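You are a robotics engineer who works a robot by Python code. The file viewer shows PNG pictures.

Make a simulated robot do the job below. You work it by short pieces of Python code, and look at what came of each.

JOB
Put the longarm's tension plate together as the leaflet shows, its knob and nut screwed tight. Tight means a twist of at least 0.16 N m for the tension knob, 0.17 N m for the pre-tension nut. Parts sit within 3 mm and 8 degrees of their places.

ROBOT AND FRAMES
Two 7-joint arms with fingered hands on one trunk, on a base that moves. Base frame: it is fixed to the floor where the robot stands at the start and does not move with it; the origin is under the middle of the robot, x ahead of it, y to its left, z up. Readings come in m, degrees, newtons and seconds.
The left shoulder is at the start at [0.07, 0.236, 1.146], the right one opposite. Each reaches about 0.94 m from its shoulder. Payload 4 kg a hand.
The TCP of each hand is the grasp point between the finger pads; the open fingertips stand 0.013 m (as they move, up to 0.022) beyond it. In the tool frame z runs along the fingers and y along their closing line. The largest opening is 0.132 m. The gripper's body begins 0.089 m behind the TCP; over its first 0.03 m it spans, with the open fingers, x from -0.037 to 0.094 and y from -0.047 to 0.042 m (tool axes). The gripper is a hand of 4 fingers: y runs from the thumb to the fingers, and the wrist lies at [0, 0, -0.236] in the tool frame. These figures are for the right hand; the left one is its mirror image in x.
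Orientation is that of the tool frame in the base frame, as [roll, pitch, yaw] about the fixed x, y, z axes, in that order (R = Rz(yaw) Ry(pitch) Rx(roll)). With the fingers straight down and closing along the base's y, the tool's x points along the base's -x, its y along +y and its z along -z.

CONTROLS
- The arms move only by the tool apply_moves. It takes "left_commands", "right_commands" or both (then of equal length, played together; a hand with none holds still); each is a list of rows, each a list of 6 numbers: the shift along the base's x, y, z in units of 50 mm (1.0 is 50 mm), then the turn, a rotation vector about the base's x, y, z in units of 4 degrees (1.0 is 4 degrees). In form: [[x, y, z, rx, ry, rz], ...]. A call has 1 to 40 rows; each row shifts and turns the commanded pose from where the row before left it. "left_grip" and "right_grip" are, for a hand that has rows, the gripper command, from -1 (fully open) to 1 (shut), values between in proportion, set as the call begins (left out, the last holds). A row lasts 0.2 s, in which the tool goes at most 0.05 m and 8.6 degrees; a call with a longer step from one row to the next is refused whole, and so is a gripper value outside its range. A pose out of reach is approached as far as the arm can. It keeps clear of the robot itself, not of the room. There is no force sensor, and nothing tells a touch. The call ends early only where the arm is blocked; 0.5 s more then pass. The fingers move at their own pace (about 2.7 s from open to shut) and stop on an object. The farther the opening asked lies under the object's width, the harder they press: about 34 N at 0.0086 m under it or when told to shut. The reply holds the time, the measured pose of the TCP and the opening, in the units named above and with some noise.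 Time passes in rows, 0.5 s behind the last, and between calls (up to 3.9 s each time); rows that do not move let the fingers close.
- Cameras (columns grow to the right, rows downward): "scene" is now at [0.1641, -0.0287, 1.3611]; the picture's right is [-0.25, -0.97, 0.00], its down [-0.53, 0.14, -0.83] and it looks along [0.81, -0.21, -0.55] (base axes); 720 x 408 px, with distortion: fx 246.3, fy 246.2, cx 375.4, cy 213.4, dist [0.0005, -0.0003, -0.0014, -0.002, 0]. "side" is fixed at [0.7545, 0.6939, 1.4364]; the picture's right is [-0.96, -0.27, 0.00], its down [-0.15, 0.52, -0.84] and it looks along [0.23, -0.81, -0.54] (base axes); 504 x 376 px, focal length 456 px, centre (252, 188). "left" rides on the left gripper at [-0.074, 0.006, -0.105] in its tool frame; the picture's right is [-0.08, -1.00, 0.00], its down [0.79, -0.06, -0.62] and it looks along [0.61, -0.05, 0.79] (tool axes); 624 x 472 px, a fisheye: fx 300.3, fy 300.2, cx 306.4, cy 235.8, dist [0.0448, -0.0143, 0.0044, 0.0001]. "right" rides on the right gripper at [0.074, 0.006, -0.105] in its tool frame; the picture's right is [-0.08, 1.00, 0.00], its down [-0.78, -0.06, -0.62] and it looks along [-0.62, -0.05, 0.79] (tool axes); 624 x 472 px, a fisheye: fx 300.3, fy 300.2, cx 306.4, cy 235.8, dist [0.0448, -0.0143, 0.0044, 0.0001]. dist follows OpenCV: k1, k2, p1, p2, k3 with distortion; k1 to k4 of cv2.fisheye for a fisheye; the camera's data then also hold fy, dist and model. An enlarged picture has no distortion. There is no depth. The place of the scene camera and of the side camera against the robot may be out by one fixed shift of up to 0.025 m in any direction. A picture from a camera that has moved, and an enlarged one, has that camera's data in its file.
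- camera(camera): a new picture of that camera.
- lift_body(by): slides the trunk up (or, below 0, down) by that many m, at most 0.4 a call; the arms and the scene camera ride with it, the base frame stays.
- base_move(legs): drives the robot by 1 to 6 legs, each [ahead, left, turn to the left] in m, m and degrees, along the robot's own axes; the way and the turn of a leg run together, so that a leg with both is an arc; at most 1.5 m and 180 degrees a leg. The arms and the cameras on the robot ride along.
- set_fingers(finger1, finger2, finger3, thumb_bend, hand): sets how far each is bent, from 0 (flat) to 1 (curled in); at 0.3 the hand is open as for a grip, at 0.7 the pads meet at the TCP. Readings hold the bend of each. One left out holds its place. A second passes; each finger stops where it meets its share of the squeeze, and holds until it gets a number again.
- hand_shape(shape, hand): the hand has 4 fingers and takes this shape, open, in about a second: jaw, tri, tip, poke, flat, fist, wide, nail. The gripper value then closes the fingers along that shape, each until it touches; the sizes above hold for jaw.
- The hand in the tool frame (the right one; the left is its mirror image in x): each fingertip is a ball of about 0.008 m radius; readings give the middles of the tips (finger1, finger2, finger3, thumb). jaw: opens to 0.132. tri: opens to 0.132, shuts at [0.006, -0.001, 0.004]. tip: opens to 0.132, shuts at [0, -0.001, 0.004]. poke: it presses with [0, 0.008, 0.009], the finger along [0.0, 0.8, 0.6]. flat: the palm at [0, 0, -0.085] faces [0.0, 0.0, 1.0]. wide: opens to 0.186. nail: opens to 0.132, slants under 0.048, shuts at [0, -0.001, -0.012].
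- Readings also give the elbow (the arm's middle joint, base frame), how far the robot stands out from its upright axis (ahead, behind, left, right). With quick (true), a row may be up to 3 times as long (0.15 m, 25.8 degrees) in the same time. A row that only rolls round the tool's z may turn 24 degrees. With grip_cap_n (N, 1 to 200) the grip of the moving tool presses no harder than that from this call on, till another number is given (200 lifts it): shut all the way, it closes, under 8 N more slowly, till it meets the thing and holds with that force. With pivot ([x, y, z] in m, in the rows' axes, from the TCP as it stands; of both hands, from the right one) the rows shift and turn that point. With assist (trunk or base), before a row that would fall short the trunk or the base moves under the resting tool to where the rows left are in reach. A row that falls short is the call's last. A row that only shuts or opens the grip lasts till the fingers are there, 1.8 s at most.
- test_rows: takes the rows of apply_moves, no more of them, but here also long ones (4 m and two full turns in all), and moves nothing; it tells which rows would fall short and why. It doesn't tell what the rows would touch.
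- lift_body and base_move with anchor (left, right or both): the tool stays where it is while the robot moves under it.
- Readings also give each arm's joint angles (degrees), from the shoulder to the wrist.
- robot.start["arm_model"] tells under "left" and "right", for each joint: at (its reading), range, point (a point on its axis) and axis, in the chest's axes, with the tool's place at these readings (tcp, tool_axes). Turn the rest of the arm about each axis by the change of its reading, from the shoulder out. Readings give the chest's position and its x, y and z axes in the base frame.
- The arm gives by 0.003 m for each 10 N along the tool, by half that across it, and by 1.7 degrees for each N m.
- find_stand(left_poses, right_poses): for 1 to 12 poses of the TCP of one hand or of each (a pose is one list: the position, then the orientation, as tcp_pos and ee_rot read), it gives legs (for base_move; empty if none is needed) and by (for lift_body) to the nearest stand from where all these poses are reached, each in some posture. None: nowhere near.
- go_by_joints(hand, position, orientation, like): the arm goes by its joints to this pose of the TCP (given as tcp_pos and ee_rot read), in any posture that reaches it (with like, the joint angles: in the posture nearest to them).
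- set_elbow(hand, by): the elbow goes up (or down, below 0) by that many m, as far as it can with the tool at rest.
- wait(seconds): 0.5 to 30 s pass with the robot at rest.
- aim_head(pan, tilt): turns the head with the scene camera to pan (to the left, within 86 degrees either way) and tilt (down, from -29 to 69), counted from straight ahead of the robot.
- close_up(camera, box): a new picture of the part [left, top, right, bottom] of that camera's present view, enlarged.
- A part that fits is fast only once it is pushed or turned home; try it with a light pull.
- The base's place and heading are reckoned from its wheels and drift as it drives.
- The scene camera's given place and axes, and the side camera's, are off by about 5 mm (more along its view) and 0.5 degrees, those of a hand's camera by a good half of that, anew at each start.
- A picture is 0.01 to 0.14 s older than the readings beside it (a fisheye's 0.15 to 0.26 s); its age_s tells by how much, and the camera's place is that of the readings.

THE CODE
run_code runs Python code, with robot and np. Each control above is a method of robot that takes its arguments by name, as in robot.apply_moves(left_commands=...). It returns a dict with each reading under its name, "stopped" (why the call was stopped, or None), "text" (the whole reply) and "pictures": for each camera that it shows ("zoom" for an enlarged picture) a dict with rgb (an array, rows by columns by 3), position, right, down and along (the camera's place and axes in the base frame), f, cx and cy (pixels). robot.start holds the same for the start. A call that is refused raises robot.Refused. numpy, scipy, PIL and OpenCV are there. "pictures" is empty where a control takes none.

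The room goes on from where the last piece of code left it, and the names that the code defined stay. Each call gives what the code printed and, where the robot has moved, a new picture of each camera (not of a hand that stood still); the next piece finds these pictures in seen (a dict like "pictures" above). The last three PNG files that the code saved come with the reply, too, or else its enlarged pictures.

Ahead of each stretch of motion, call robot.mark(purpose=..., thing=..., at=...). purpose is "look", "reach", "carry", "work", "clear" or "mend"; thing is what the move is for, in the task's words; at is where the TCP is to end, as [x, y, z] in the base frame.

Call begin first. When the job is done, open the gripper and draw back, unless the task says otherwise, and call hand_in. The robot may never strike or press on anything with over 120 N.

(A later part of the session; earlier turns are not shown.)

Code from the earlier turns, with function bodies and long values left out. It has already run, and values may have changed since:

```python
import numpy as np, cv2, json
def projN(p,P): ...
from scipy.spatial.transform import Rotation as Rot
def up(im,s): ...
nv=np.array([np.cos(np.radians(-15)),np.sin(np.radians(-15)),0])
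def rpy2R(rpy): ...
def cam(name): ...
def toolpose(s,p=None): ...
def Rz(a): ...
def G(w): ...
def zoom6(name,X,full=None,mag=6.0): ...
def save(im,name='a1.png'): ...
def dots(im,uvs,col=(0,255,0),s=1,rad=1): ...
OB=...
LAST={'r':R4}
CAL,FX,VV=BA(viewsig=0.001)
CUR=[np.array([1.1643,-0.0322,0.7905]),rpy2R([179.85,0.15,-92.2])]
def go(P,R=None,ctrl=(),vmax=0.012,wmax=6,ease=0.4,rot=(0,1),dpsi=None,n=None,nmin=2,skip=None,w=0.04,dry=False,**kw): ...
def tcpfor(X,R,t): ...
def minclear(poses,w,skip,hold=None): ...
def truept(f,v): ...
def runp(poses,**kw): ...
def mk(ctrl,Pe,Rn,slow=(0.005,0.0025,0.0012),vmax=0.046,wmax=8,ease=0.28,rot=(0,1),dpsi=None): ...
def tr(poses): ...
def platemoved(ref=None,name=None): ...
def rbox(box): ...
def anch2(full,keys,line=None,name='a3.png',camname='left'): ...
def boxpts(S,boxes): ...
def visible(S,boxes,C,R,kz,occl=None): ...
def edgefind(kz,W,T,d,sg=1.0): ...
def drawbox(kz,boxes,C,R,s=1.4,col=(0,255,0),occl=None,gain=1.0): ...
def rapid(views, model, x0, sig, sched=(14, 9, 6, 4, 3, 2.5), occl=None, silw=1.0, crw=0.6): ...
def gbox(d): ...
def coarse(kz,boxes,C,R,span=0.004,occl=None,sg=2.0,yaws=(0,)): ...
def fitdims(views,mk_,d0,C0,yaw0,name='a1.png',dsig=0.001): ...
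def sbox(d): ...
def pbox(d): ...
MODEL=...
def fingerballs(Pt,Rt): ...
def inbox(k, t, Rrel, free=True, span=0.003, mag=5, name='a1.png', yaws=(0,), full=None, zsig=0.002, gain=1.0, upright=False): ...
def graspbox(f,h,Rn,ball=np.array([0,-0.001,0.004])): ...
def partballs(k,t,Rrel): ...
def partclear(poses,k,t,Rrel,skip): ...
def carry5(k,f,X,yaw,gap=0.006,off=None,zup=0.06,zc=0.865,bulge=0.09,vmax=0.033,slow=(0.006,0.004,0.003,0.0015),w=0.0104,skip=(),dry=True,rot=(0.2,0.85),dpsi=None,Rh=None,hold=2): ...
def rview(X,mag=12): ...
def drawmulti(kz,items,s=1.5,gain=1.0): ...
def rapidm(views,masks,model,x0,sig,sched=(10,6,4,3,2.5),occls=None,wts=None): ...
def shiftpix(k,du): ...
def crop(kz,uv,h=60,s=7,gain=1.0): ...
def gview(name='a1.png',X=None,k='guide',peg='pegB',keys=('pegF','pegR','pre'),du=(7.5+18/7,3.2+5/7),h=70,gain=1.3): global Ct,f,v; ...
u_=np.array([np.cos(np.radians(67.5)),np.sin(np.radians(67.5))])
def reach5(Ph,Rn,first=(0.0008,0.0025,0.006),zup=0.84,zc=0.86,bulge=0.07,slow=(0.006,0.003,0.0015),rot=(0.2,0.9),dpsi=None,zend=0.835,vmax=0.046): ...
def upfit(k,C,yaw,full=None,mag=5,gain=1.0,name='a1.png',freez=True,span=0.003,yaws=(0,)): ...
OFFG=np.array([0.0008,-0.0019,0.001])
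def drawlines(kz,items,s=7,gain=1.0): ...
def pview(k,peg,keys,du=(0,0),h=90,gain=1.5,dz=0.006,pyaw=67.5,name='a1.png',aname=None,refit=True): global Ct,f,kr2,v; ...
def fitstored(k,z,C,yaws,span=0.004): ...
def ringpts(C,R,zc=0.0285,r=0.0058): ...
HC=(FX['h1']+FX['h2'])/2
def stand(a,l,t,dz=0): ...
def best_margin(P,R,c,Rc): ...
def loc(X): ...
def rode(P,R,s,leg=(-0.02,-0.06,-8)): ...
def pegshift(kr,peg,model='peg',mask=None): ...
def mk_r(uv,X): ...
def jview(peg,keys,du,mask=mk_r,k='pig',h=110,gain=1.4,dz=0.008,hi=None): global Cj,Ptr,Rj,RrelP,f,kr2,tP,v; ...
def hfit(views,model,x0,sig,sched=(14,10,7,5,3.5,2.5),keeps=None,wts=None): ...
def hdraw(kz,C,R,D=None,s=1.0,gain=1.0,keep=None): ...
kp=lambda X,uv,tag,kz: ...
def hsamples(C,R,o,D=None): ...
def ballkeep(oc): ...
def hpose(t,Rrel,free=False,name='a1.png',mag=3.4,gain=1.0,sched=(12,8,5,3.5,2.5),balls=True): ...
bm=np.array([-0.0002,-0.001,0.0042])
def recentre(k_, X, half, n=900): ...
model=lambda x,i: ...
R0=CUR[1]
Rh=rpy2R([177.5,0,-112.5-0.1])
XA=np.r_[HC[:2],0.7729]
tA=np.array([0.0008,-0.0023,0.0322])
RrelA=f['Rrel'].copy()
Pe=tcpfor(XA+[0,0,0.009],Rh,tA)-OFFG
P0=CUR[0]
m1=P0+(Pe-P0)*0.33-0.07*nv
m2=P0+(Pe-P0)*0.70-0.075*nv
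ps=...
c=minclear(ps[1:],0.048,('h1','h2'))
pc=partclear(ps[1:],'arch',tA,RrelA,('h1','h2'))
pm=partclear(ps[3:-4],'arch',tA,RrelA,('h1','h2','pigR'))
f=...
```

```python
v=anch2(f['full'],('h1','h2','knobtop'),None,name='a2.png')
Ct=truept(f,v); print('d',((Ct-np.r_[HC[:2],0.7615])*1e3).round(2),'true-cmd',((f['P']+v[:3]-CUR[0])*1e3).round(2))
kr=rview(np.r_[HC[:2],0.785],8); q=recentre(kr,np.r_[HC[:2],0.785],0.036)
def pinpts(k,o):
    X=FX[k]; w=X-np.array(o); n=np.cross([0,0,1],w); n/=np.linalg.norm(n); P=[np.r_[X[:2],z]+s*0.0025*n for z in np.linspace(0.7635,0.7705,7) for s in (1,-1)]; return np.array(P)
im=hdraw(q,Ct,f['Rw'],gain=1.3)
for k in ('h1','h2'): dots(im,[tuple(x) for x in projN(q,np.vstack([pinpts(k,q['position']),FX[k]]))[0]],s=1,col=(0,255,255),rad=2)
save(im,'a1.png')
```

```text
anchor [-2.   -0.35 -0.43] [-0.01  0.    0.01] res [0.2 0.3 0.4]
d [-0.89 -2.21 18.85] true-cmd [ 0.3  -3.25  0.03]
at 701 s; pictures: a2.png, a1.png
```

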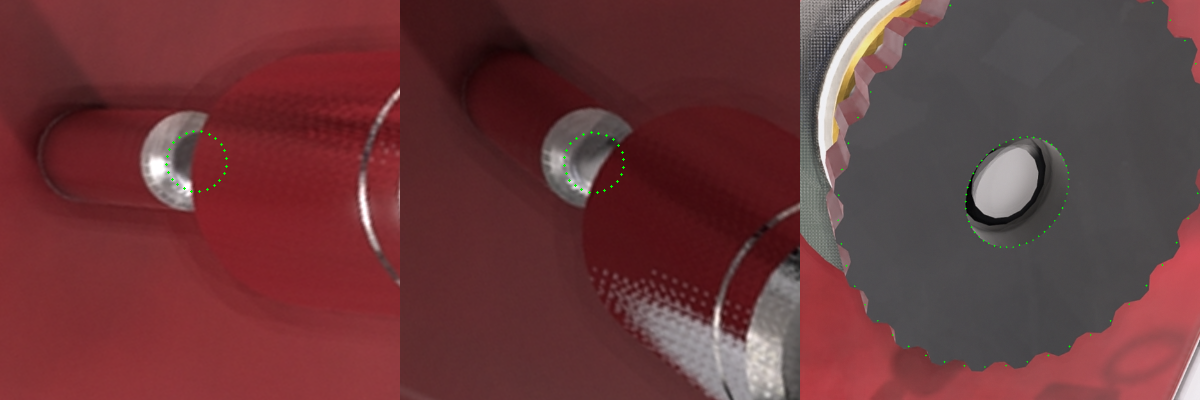

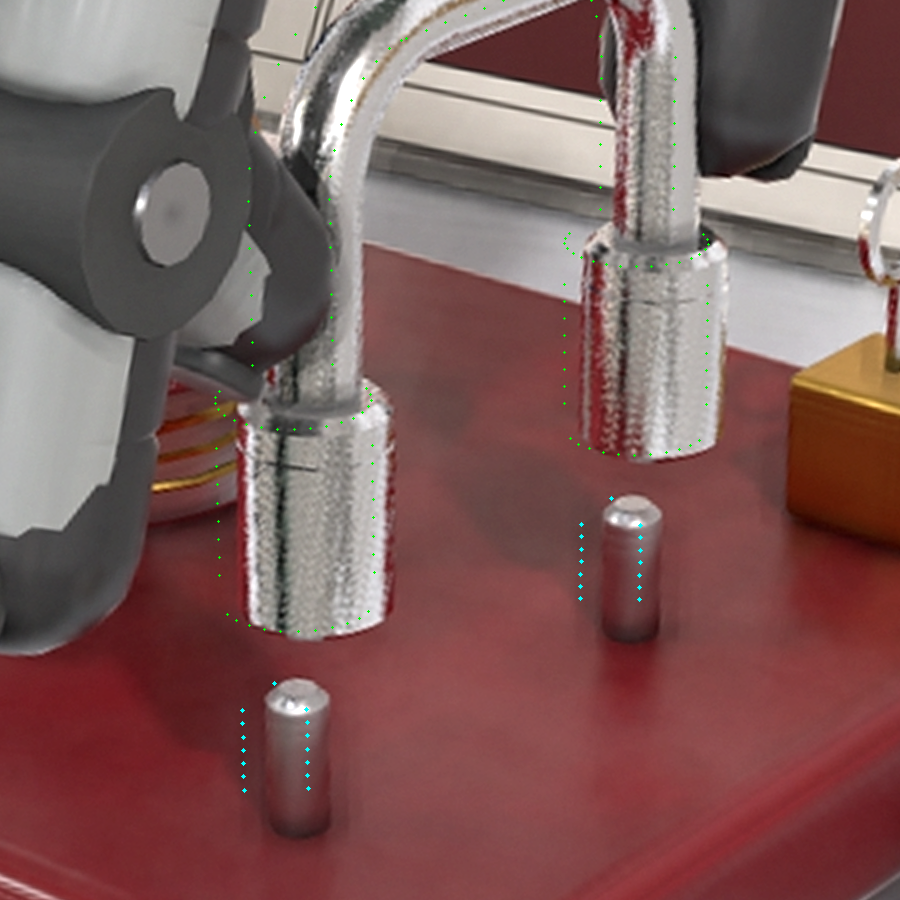

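```python
def aview(du=(22,6),zc=0.783):
    global f,v,Ct,q
    f=hpose(f['t'],f['Rrel'],mag=2.8,free=True,name='a2.png')
    v=anch2(f['full'],AK,None,name=None)
    Ct=truept(f,v); print('d',((Ct-np.r_[HC[:2],0.7615])*1e3).round(2),'true-cmd',((f['P']+v[:3]-CUR[0])*1e3).round(2))
    kr=rview(np.r_[HC[:2],0.785],8); q=shiftpix(recentre(kr,np.r_[HC[:2],zc],0.036),du)
    im=hdraw(q,Ct,f['Rw'],gain=1.3)
    for k in ('h1','h2'): dots(im,[tuple(x) for x in projN(q,np.vstack([pinpts(k,q['position']),FX[k]]))[0]],s=1,col=(0,255,255),rad=2)
    save(im,'a1.png')
Rn=Rot.from_rotvec(np.radians([0.6,-1.0,-0.2])).as_matrix()@CUR[1]; B0=CUR[0]+CUR[1]@f['t']
r=go(B0+[0.0005,0.0012,-0.0052]-Rn@f['t'],Rn,vmax=0.003,hold=1)
AK=('knobtop',)
aview()
```

```text
rows 5 t 702.6 stopped None P [ 0.8098 -0.6484  0.8085] err mm [ 3.28 -2.24  0.53] rpy [ 178.28    0.75 -112.64] w 0.0449 tips [-0.0001, 0.0291, 0.0052] [-0.0002, -0.0327, 0.0042] q [109.6, -9.5, -115.6, 93.1, -60.4, 19.5, 12.5]
arch base in tool [ 0.002  -0.0022  0.0335] yaw -22.9 n [0.2 0.1] C [ 0.8103 -0.6503  0.7749] res 0.17 
balls in arch frame mm [[-30.6, 1.4, 29.2], [31.2, 1.9, 28.5]]
anchor [-2.25 -0.27 -0.35] [-0.    0.01 -0.  ] res [0.2]
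d [ 0.17 -0.54 13.05] true-cmd [ 1.03 -2.51  0.18]
at 703 s; pictures: scene, left, side, a2.png, a1.png
```

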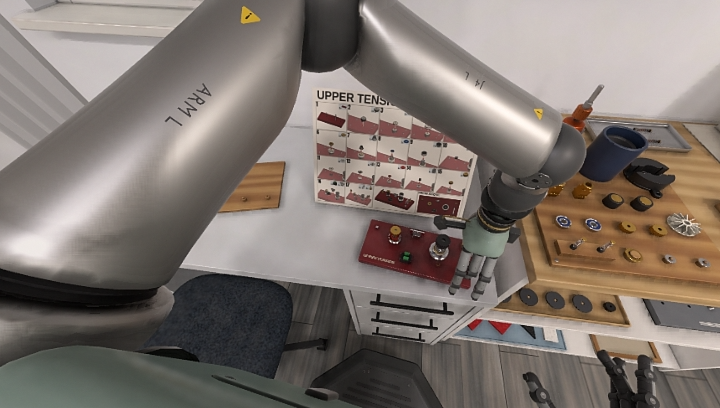

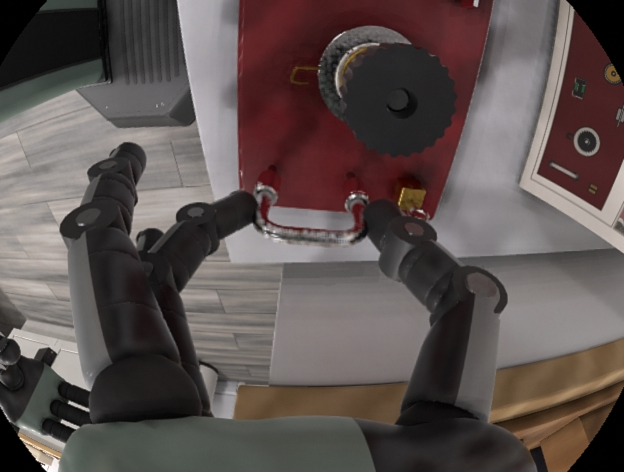

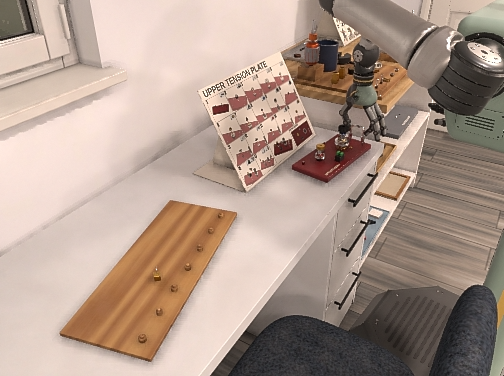

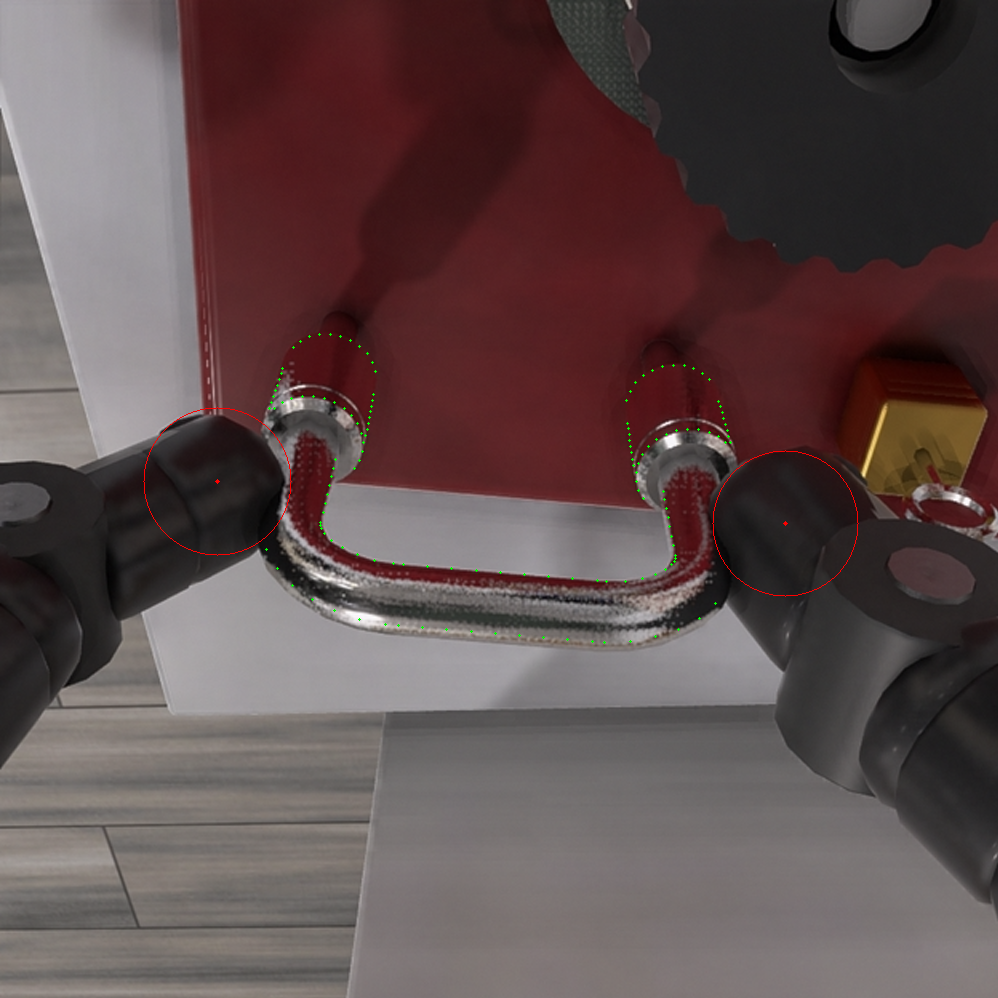

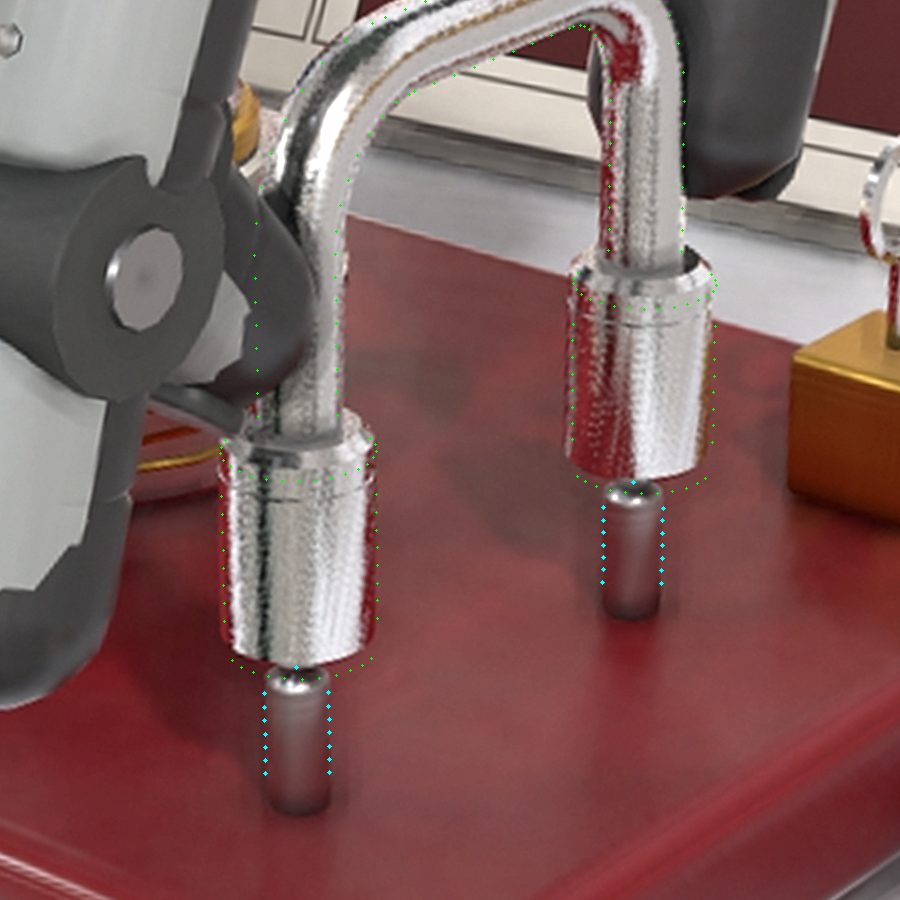

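```python
P0,R0=CUR[0].copy(),CUR[1].copy(); poses=[(P0,R0)]
for s,d in ((0.6,0.001),(1,0.0026),(1,0.0046),(1,0.007),(1,0.0095),(1,0.012),(1,0.0142),(1,0.0158)):
    poses.append((P0+np.array([-0.0002,0.0002,0])*s-[0,0,d],Rz(0.35*s)@R0))
robot.mark(purpose='work',thing='press the arch guide home on its pins',at=[float(x) for x in P0-[0,0,0.02]])
r=runp(poses,hold=1,grip=G(0.03),cap=16)
aview(zc=0.778)
```

```text
rows 9 t 704.5 stopped None P [ 0.8076 -0.6486  0.7935] err mm [ 1.32 -2.63  1.28] rpy [ 178.21    0.78 -112.19] w 0.0433 tips [-0.0001, 0.0291, 0.0052] [-0.0004, -0.0314, 0.0031] q [107.9, -10.1, -116.6, 92.4, -59.9, 18.2, 12.9]
arch base in tool [ 0.0019 -0.002   0.0332] yaw -22.7 n [-0.2 -0.7] C [ 0.8079 -0.6503  0.7601] res 0.17 
balls in arch frame mm [[-30.3, 1.8, 28.9], [30.3, 2.6, 29.3]]
anchor [-0.54 -0.23 -0.07] [-0.  0. -0.] res [0.]
d [-0.51 -0.55 -1.42] true-cmd [ 0.78 -2.85  1.21]
at 705 s; pictures: scene, left, side, a2.png, a1.png
```

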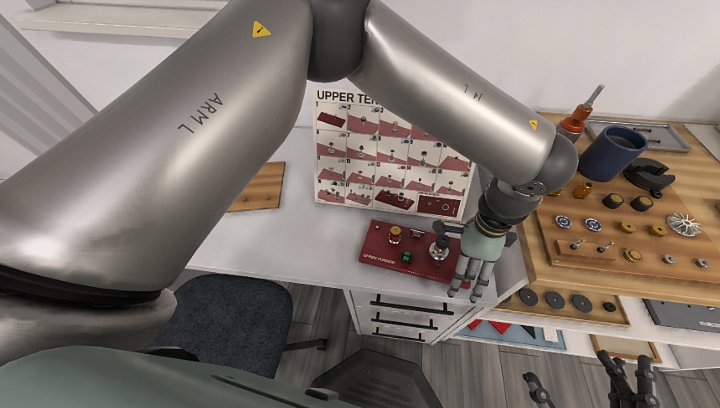

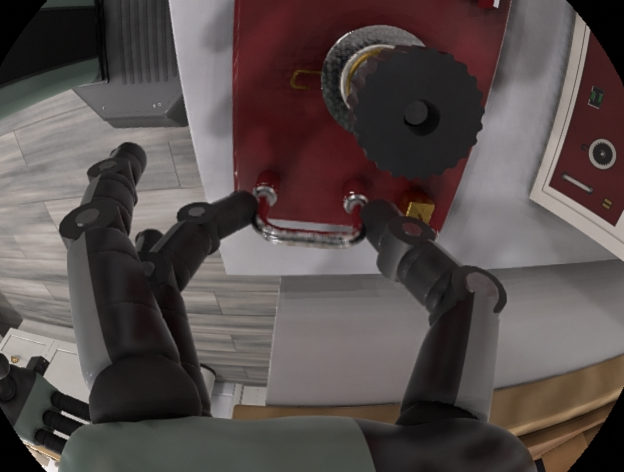

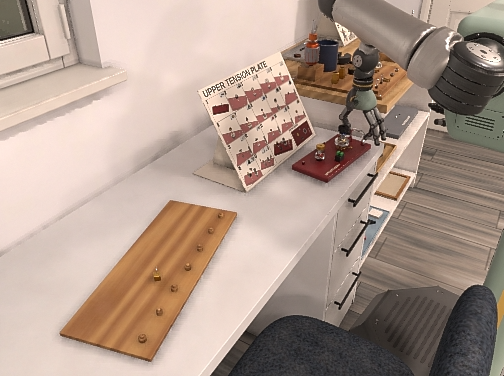

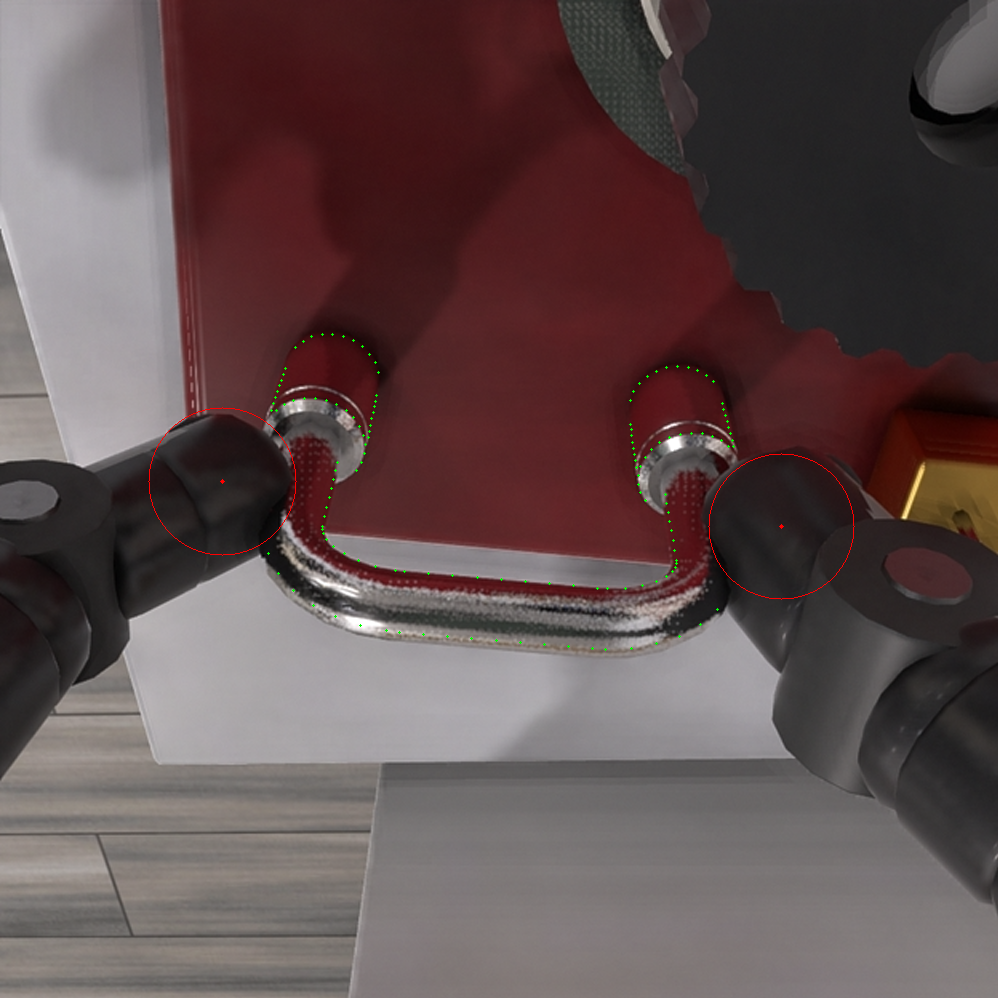

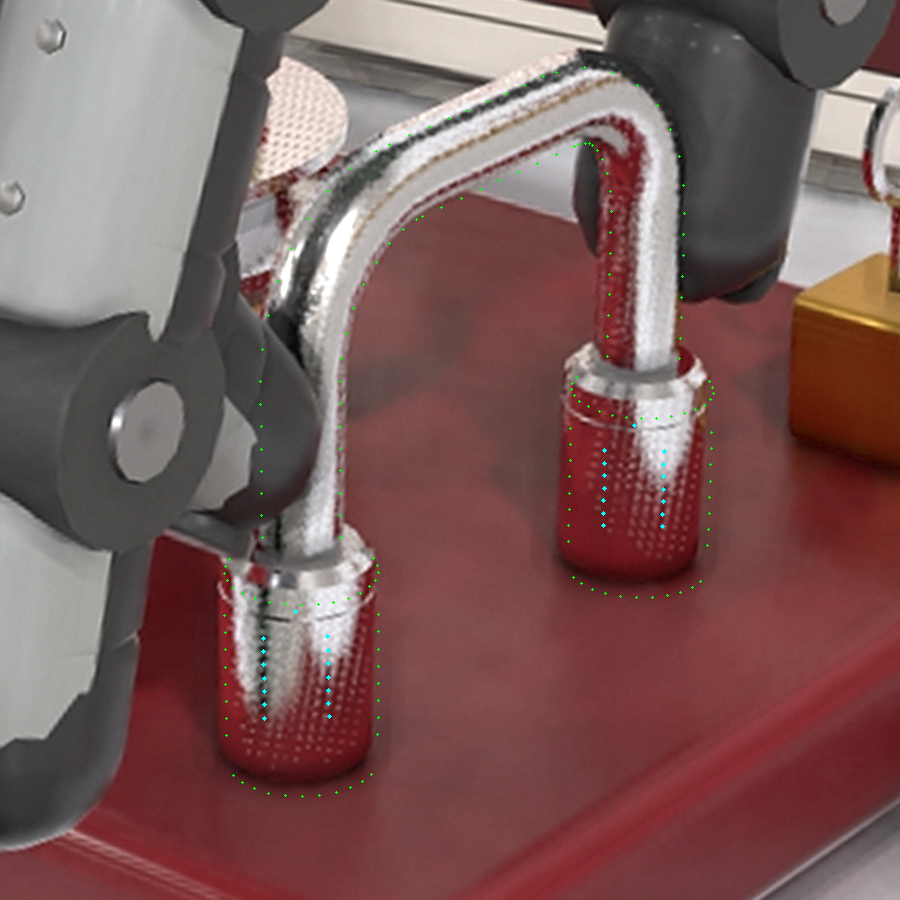

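```python
P0,R0=CUR[0].copy(),CUR[1].copy()
r=runp([(P0,R0)]+[(P0-[0,0,d],R0) for d in (0.001,0.0024,0.0038,0.005,0.0056)],hold=1,cap=22)
aview(zc=0.778)
```

```text
rows 6 t 706.2 stopped None P [ 0.8138 -0.6458  0.7898] err mm [7.54 0.23 3.25] rpy [ 178.89    1.48 -111.54] w 0.022 tips [-0.0003, 0.0015, -0.0029] [0.0, -0.0185, 0.0009] q [107.5, -10.2, -117.2, 92.1, -60.2, 17.3, 13.2]
arch base in tool [ 0.0008 -0.0002  0.0334] yaw -20.8 n [-0.8 -5. ] C [ 0.8135 -0.6456  0.7564] res 0.06 
balls in arch frame mm [[-1.7, 3.3, 36.2], [18.3, 2.5, 32.4]]
anchor [ 1.74  2.12 -0.52] [ 0. -0.  0.] res [0.2]
d [ 7.34  6.56 -5.63] true-cmd [9.29 2.35 2.73]
at 706 s; pictures: scene, right, left, side, a2.png, a1.png
```

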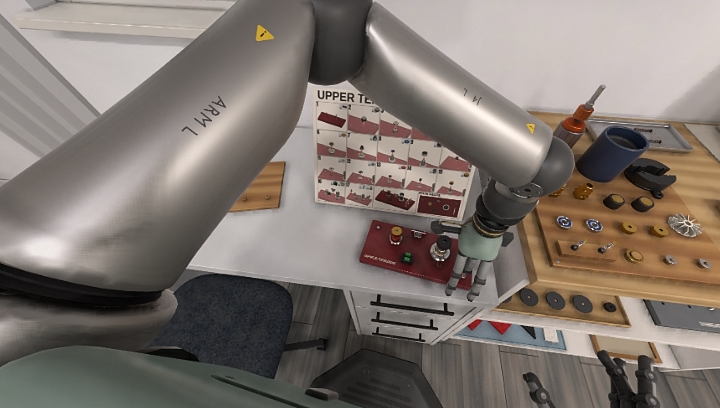

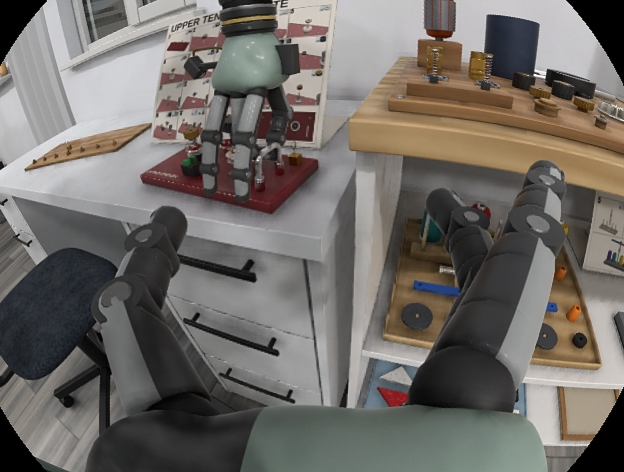

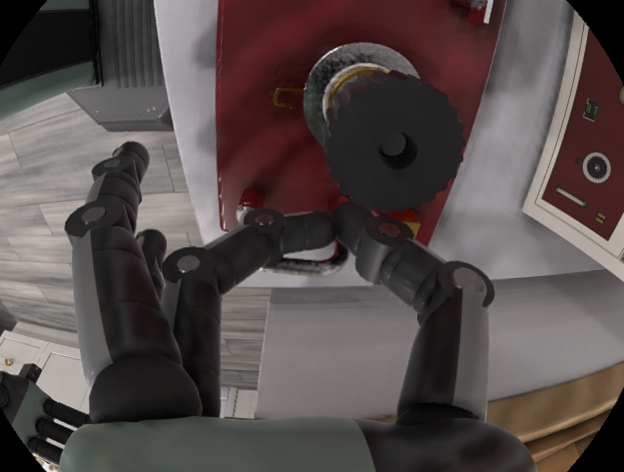

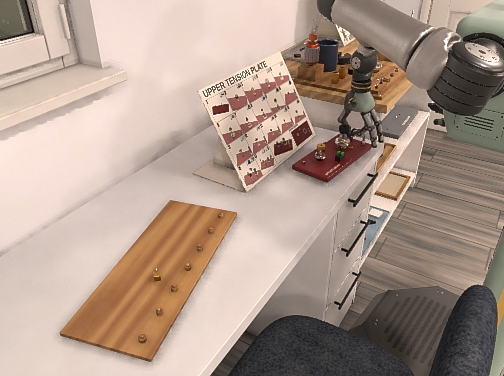

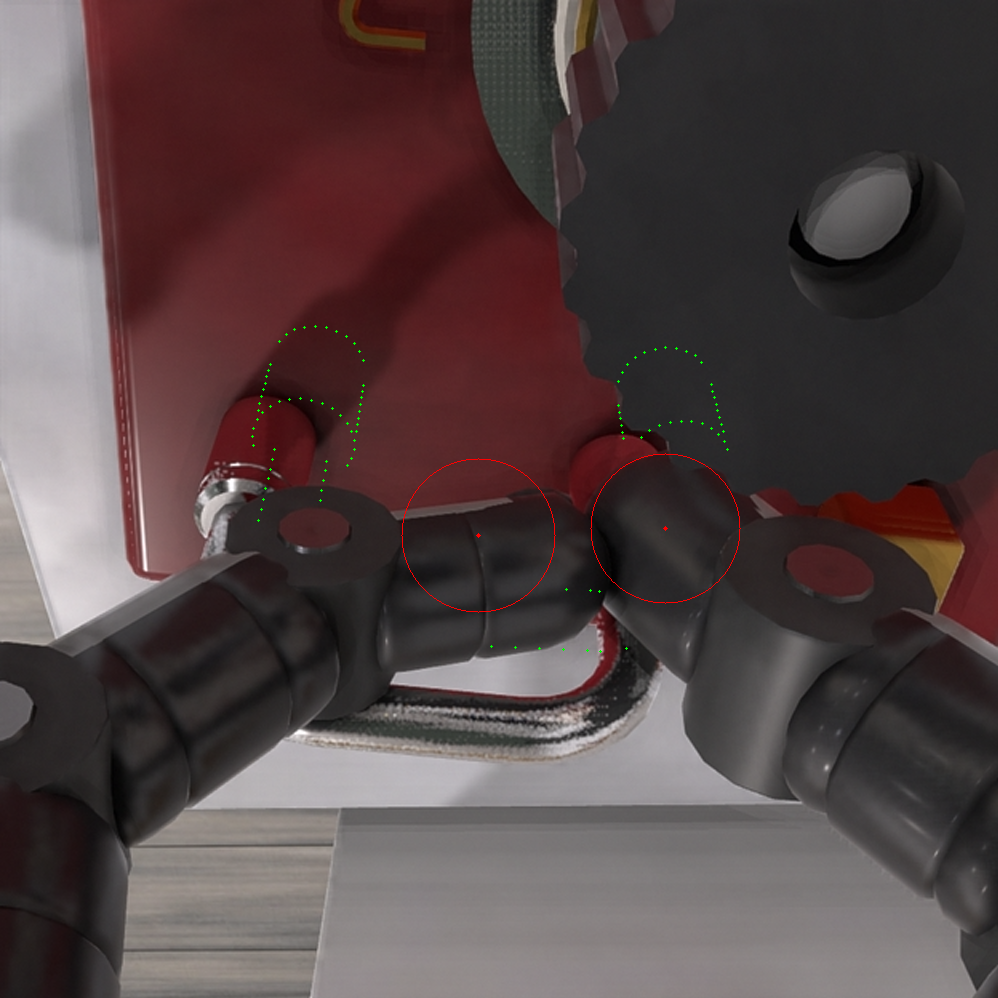

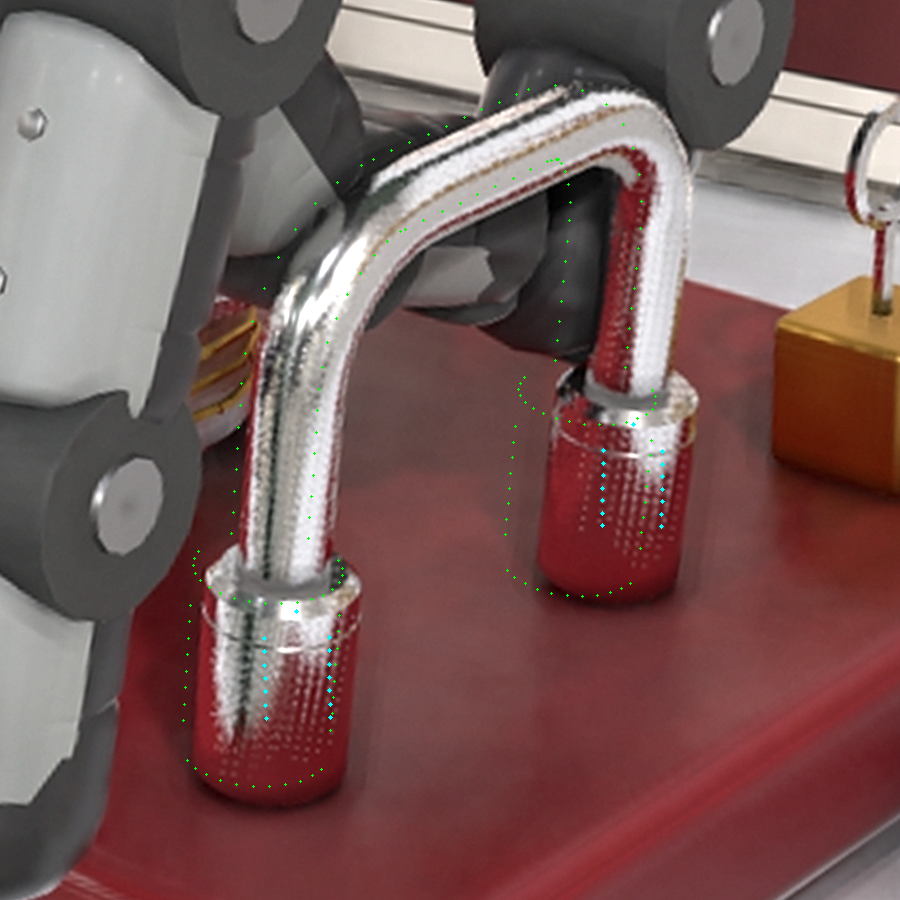

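```python
try: platemoved()
except Exception as e: print(e)
r=LAST['r']; print({k:r[k] for k in ('left_fingertips','left_bend','left_width','right_tcp_pos','right_ee_rot','robot x, y, heading','chest position')})
z=rbox([150,90,340,220]); save(up(z['rgb'],1.5),'a1.png')
fr=cam('side'); z=zoom6('side',np.r_[HC[:2],0.79],fr,6); save(up(z['rgb'],2),'a2.png')
fr=cam('scene'); z=zoom6('scene',np.r_[0.84,-0.62,0.79],fr,6); save(up(z['rgb'],1.5),'a3.png')
```

```text
plate shift px (0.6 mm each) [(2, -1, 0.94), (1, -1, 0.94), (-10, -4, 0.79)]
{'left_fingertips': [[-0.0225, 0.0771, 0.0034], [-0.0003, 0.0015, -0.0029], [0.0233, 0.0775, 0.0041], [0.0, -0.0185, 0.0009]], 'left_bend': [0.27, 0.75, 0.27, 0.62], 'left_width': 0.022, 'right_tcp_pos': [0.584, -0.722, 0.8602], 'right_ee_rot': [-157.4, -89.6, -17.6], 'robot x, y, heading': [0.4531, -0.3872, -22.3], 'chest position': [0.4562, -0.3887, 1.1442]}
at 706 s; pictures: a1.png, a2.png, a3.png
```

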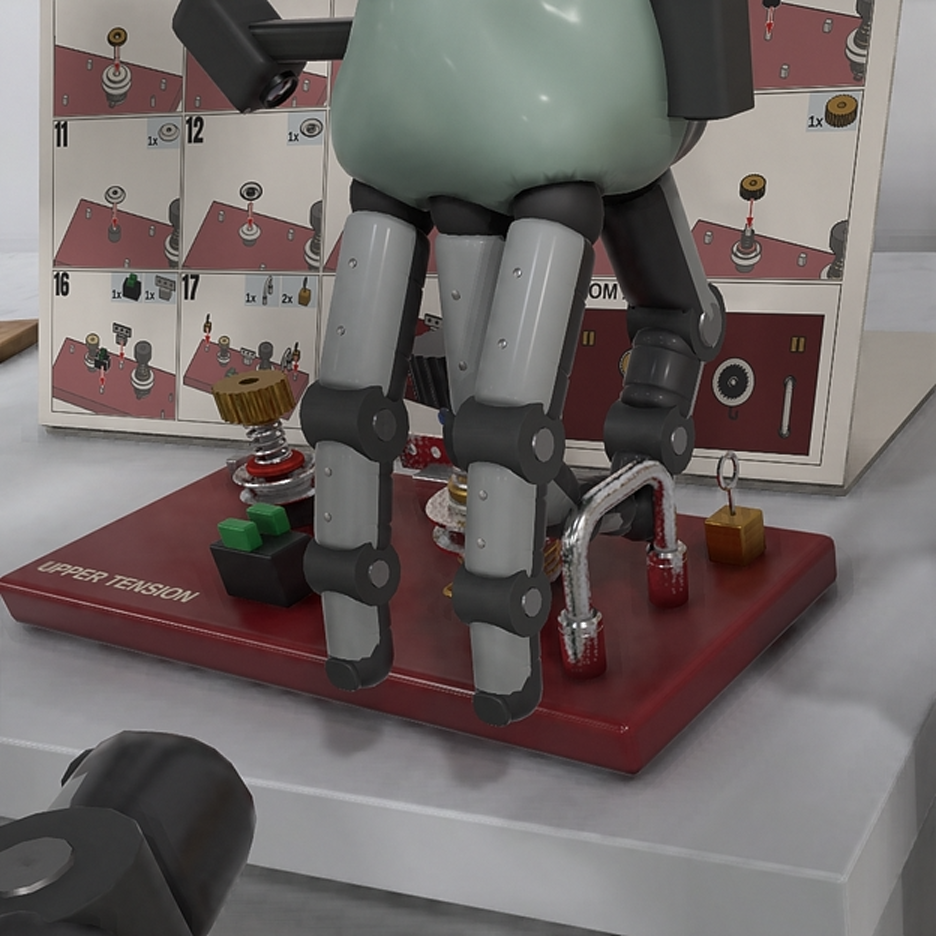

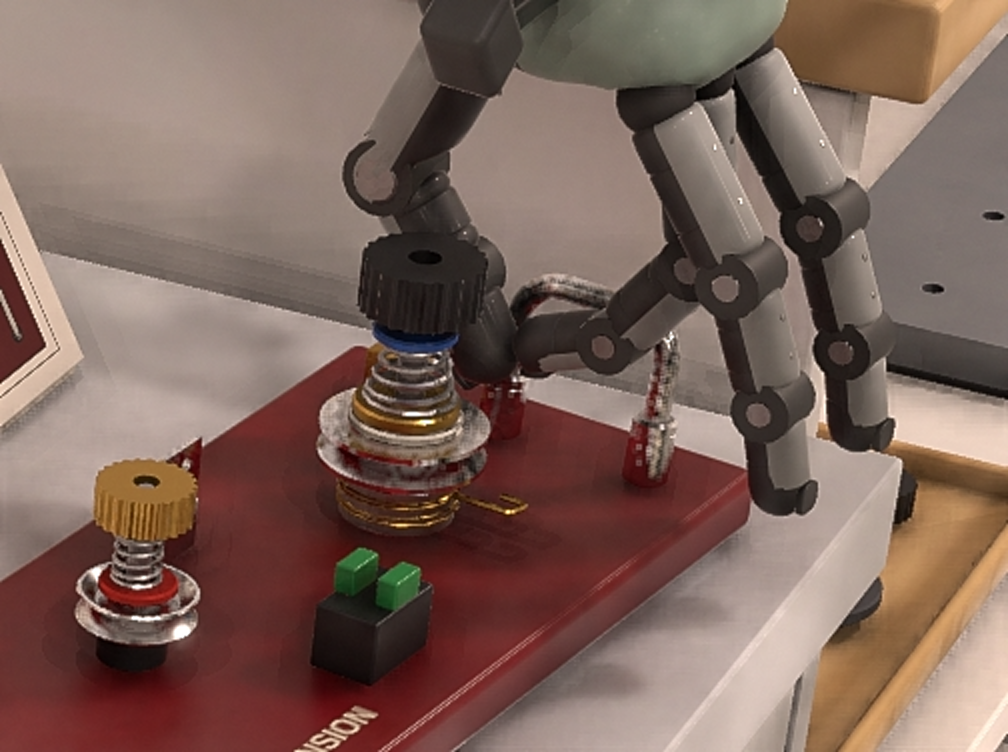

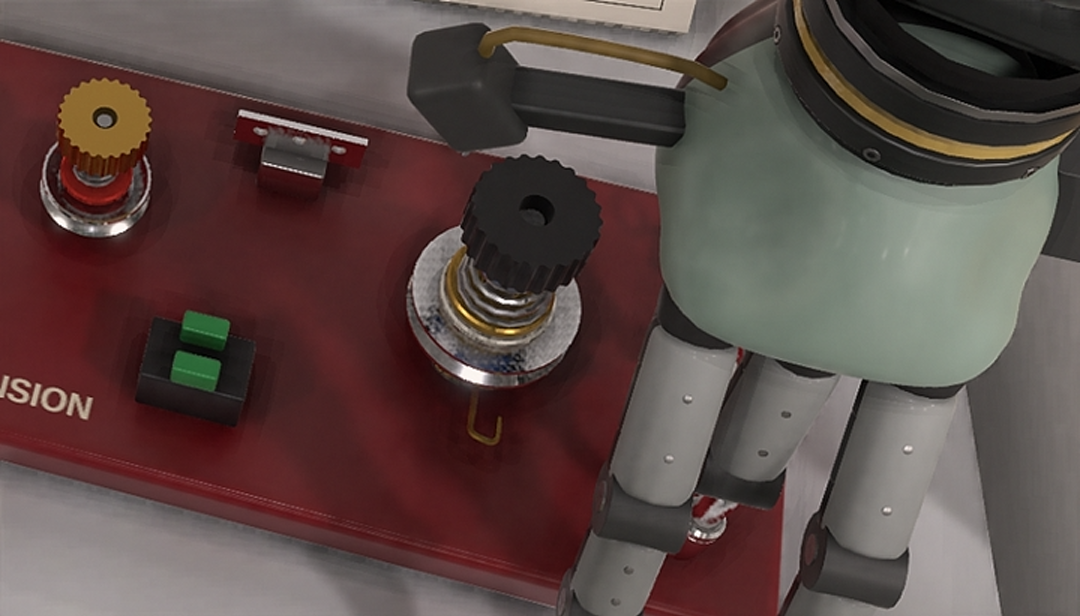

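```python
P0,R0=CUR[0].copy(),CUR[1].copy(); dP=np.array([0.0080,0.0075,0.003])
robot.mark(purpose='mend',thing='arch thread guide: ease the fingers off it after the pinch slipped',at=[float(x) for x in P0+dP])
r=runp([(P0,R0)]+[(P0+dP*s,R0) for s in (0.35,0.7,0.92,1)],hold=1,cap=7)
full=cam('left'); Pt,Rt=toolpose('left',full); print(r['left_fingertips'],r['right_tcp_pos'])
platemoved()
kr=rview(np.r_[HC[:2],0.785],8); q=shiftpix(recentre(kr,np.r_[HC[:2],0.778],0.036),(22,6))
im=hdraw(q,np.r_[HC[:2],0.7615],Rz(-22.6),gain=1.3); save(im,'a1.png')
save(up(full['rgb'],1.6),'a2.png')
```

```text
rows 5 t 707.6 stopped None P [ 0.8162 -0.6397  0.7889] err mm [ 1.86 -1.23 -0.65] rpy [ 178.32    1.05 -112.22] w 0.0287 tips [-0.0009, 0.0233, 0.0046] [-0.0001, -0.025, 0.0045] q [108.1, -9.2, -118.2, 93.2, -58.6, 17.8, 12.6]
[[-0.0233, 0.1016, -0.0119], [-0.0009, 0.0233, 0.0046], [0.0234, 0.1035, -0.0119], [-0.0001, -0.025, 0.0045]] [0.5841, -0.7221, 0.8593]
plate shift px (0.6 mm each) [(2, -2, 0.95), (1, -1, 0.96), (4, 0, 0.94)]
at 708 s; pictures: scene, right, left, side, a1.png, a2.png
```

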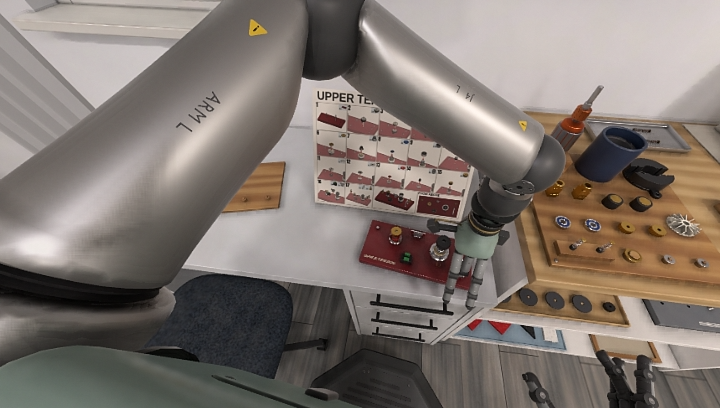

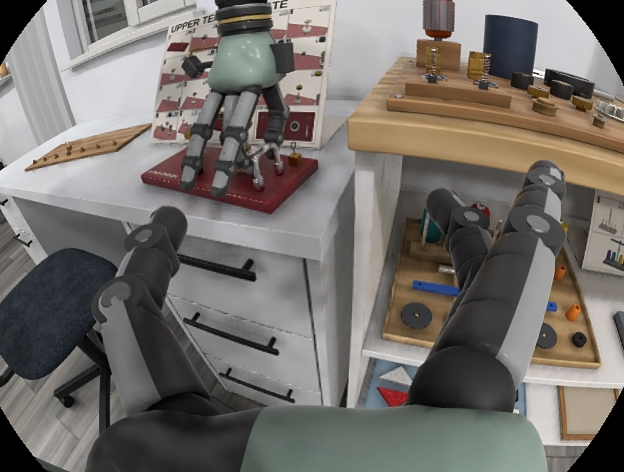

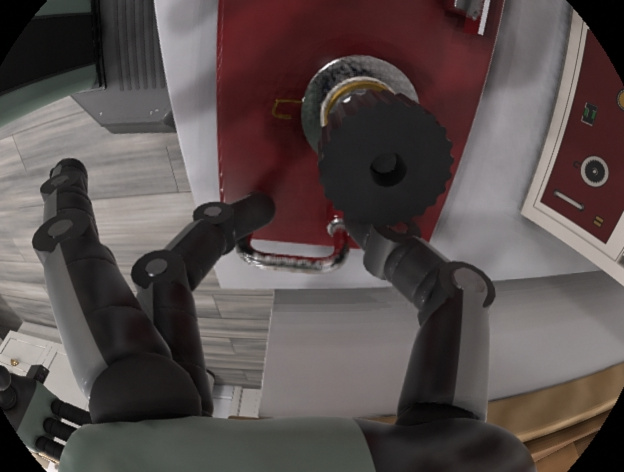

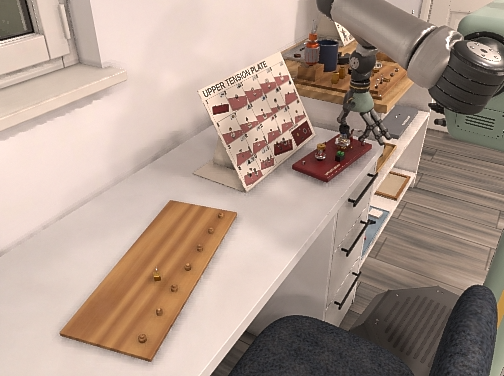

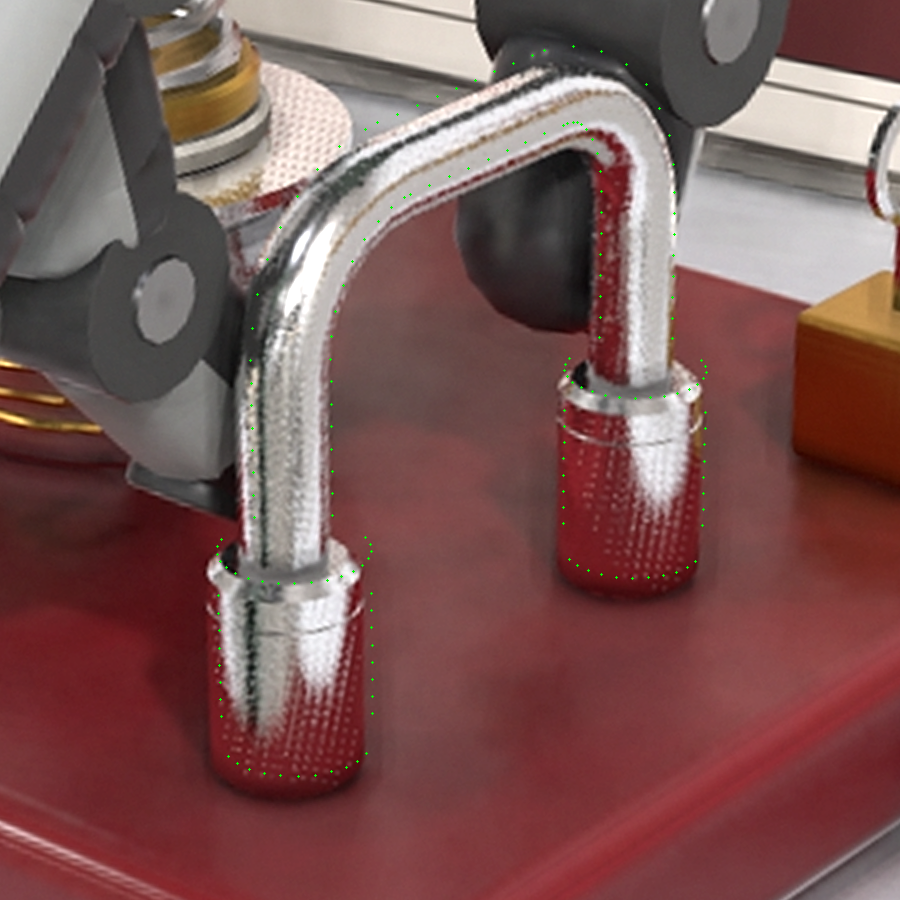

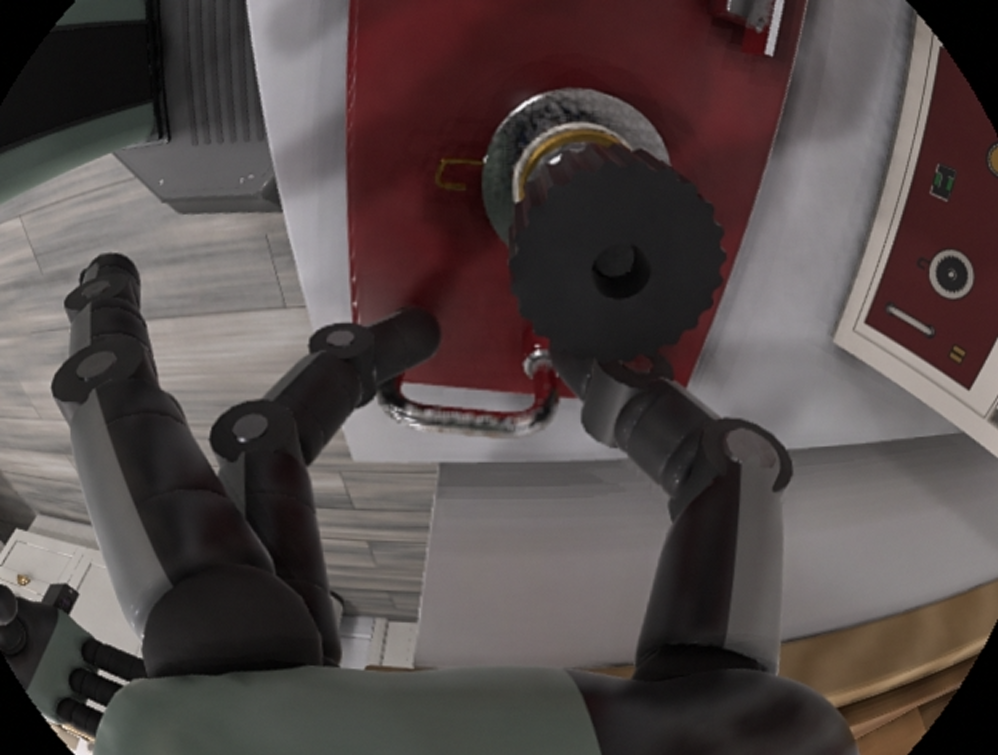

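```python
v=anch2(full,('knobtop',),None,name='a3.png'); Ptr=Pt+v[:3]; RA=Rz(-22.6); CA=np.r_[HC[:2],0.7615]
print('tool in arch frame',(RA.T@(Ptr-CA)*1e3).round(1))
P0,R0=CUR[0].copy(),CUR[1].copy(); Rn=rpy2R([177.7,0,-112.6])
tgt=CA+RA@[-0.0012,0,0.039]-Rn@bm; D=RA.T@(tgt-Ptr); print('move (arch frame)',(D*1e3).round(1))
way=[[D[0]*0.5,0,0.005],[D[0]*0.95,0,0.012],[D[0],D[1]*0.1,D[2]+0.001],[D[0],D[1]*0.45,D[2]+0.003],[D[0],D[1]*0.82,D[2]+0.002],[D[0],D[1]*0.97,D[2]+0.0005],D]
poses=[(P0,R0)]+[(P0+RA@np.array(w_),Rot.from_rotvec(Rot.from_matrix(Rn@R0.T).as_rotvec()*min(1,(i+1)/4)).as_matrix()@R0) for i,w_ in enumerate(way)]
robot.mark(purpose='mend',thing='arch thread guide: pinch its legs again for a light pull',at=[float(x) for x in poses[-1][0]-[0,0,0.009]])
r=runp(poses,grip=G(0.056),hold=1)
f=hpose(bm+Rn.T@(RA@[0.0012,0,-0.039]),Rn.T@RA,mag=2.8,free=False,sched=(16,12,8,5,3.5,2.5))
kr=rview(np.r_[HC[:2],0.785],8); q=recentre(kr,np.r_[HC[:2],0.79],0.045); save(np.clip(q['rgb']*1.3,0,255).astype(np.uint8),'a2.png')
```

```text
anchor [ 1.47 -0.11  0.23] [-0. -0.  0.] res [0.1]
tool in arch frame [ 5.1 13.2 27.7]
move (arch frame) [ -7.1 -13.4  15.6]
rows 8 t 709.3 stopped None P [ 0.8039 -0.6494  0.8053] err mm [ 1.33 -1.32  0.18] rpy [ 178.11    0.09 -112.23] w 0.0552 tips [-0.0005, 0.0361, 0.0044] [-0.0003, -0.0367, 0.0045] q [109.1, -9.6, -115.9, 93.4, -59.4, 18.9, 13.6]
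arch base in tool [-0.0011 -0.0032  0.0435] yaw -23.3 n [-0. -0.] C [ 0.806  -0.649   0.7618] res 0.23 
balls in arch frame mm [[-38.0, -1.4, 40.4], [34.8, -0.2, 37.9]]
at 709 s; pictures: scene, left, side, a3.png, a1.png, a2.png
```

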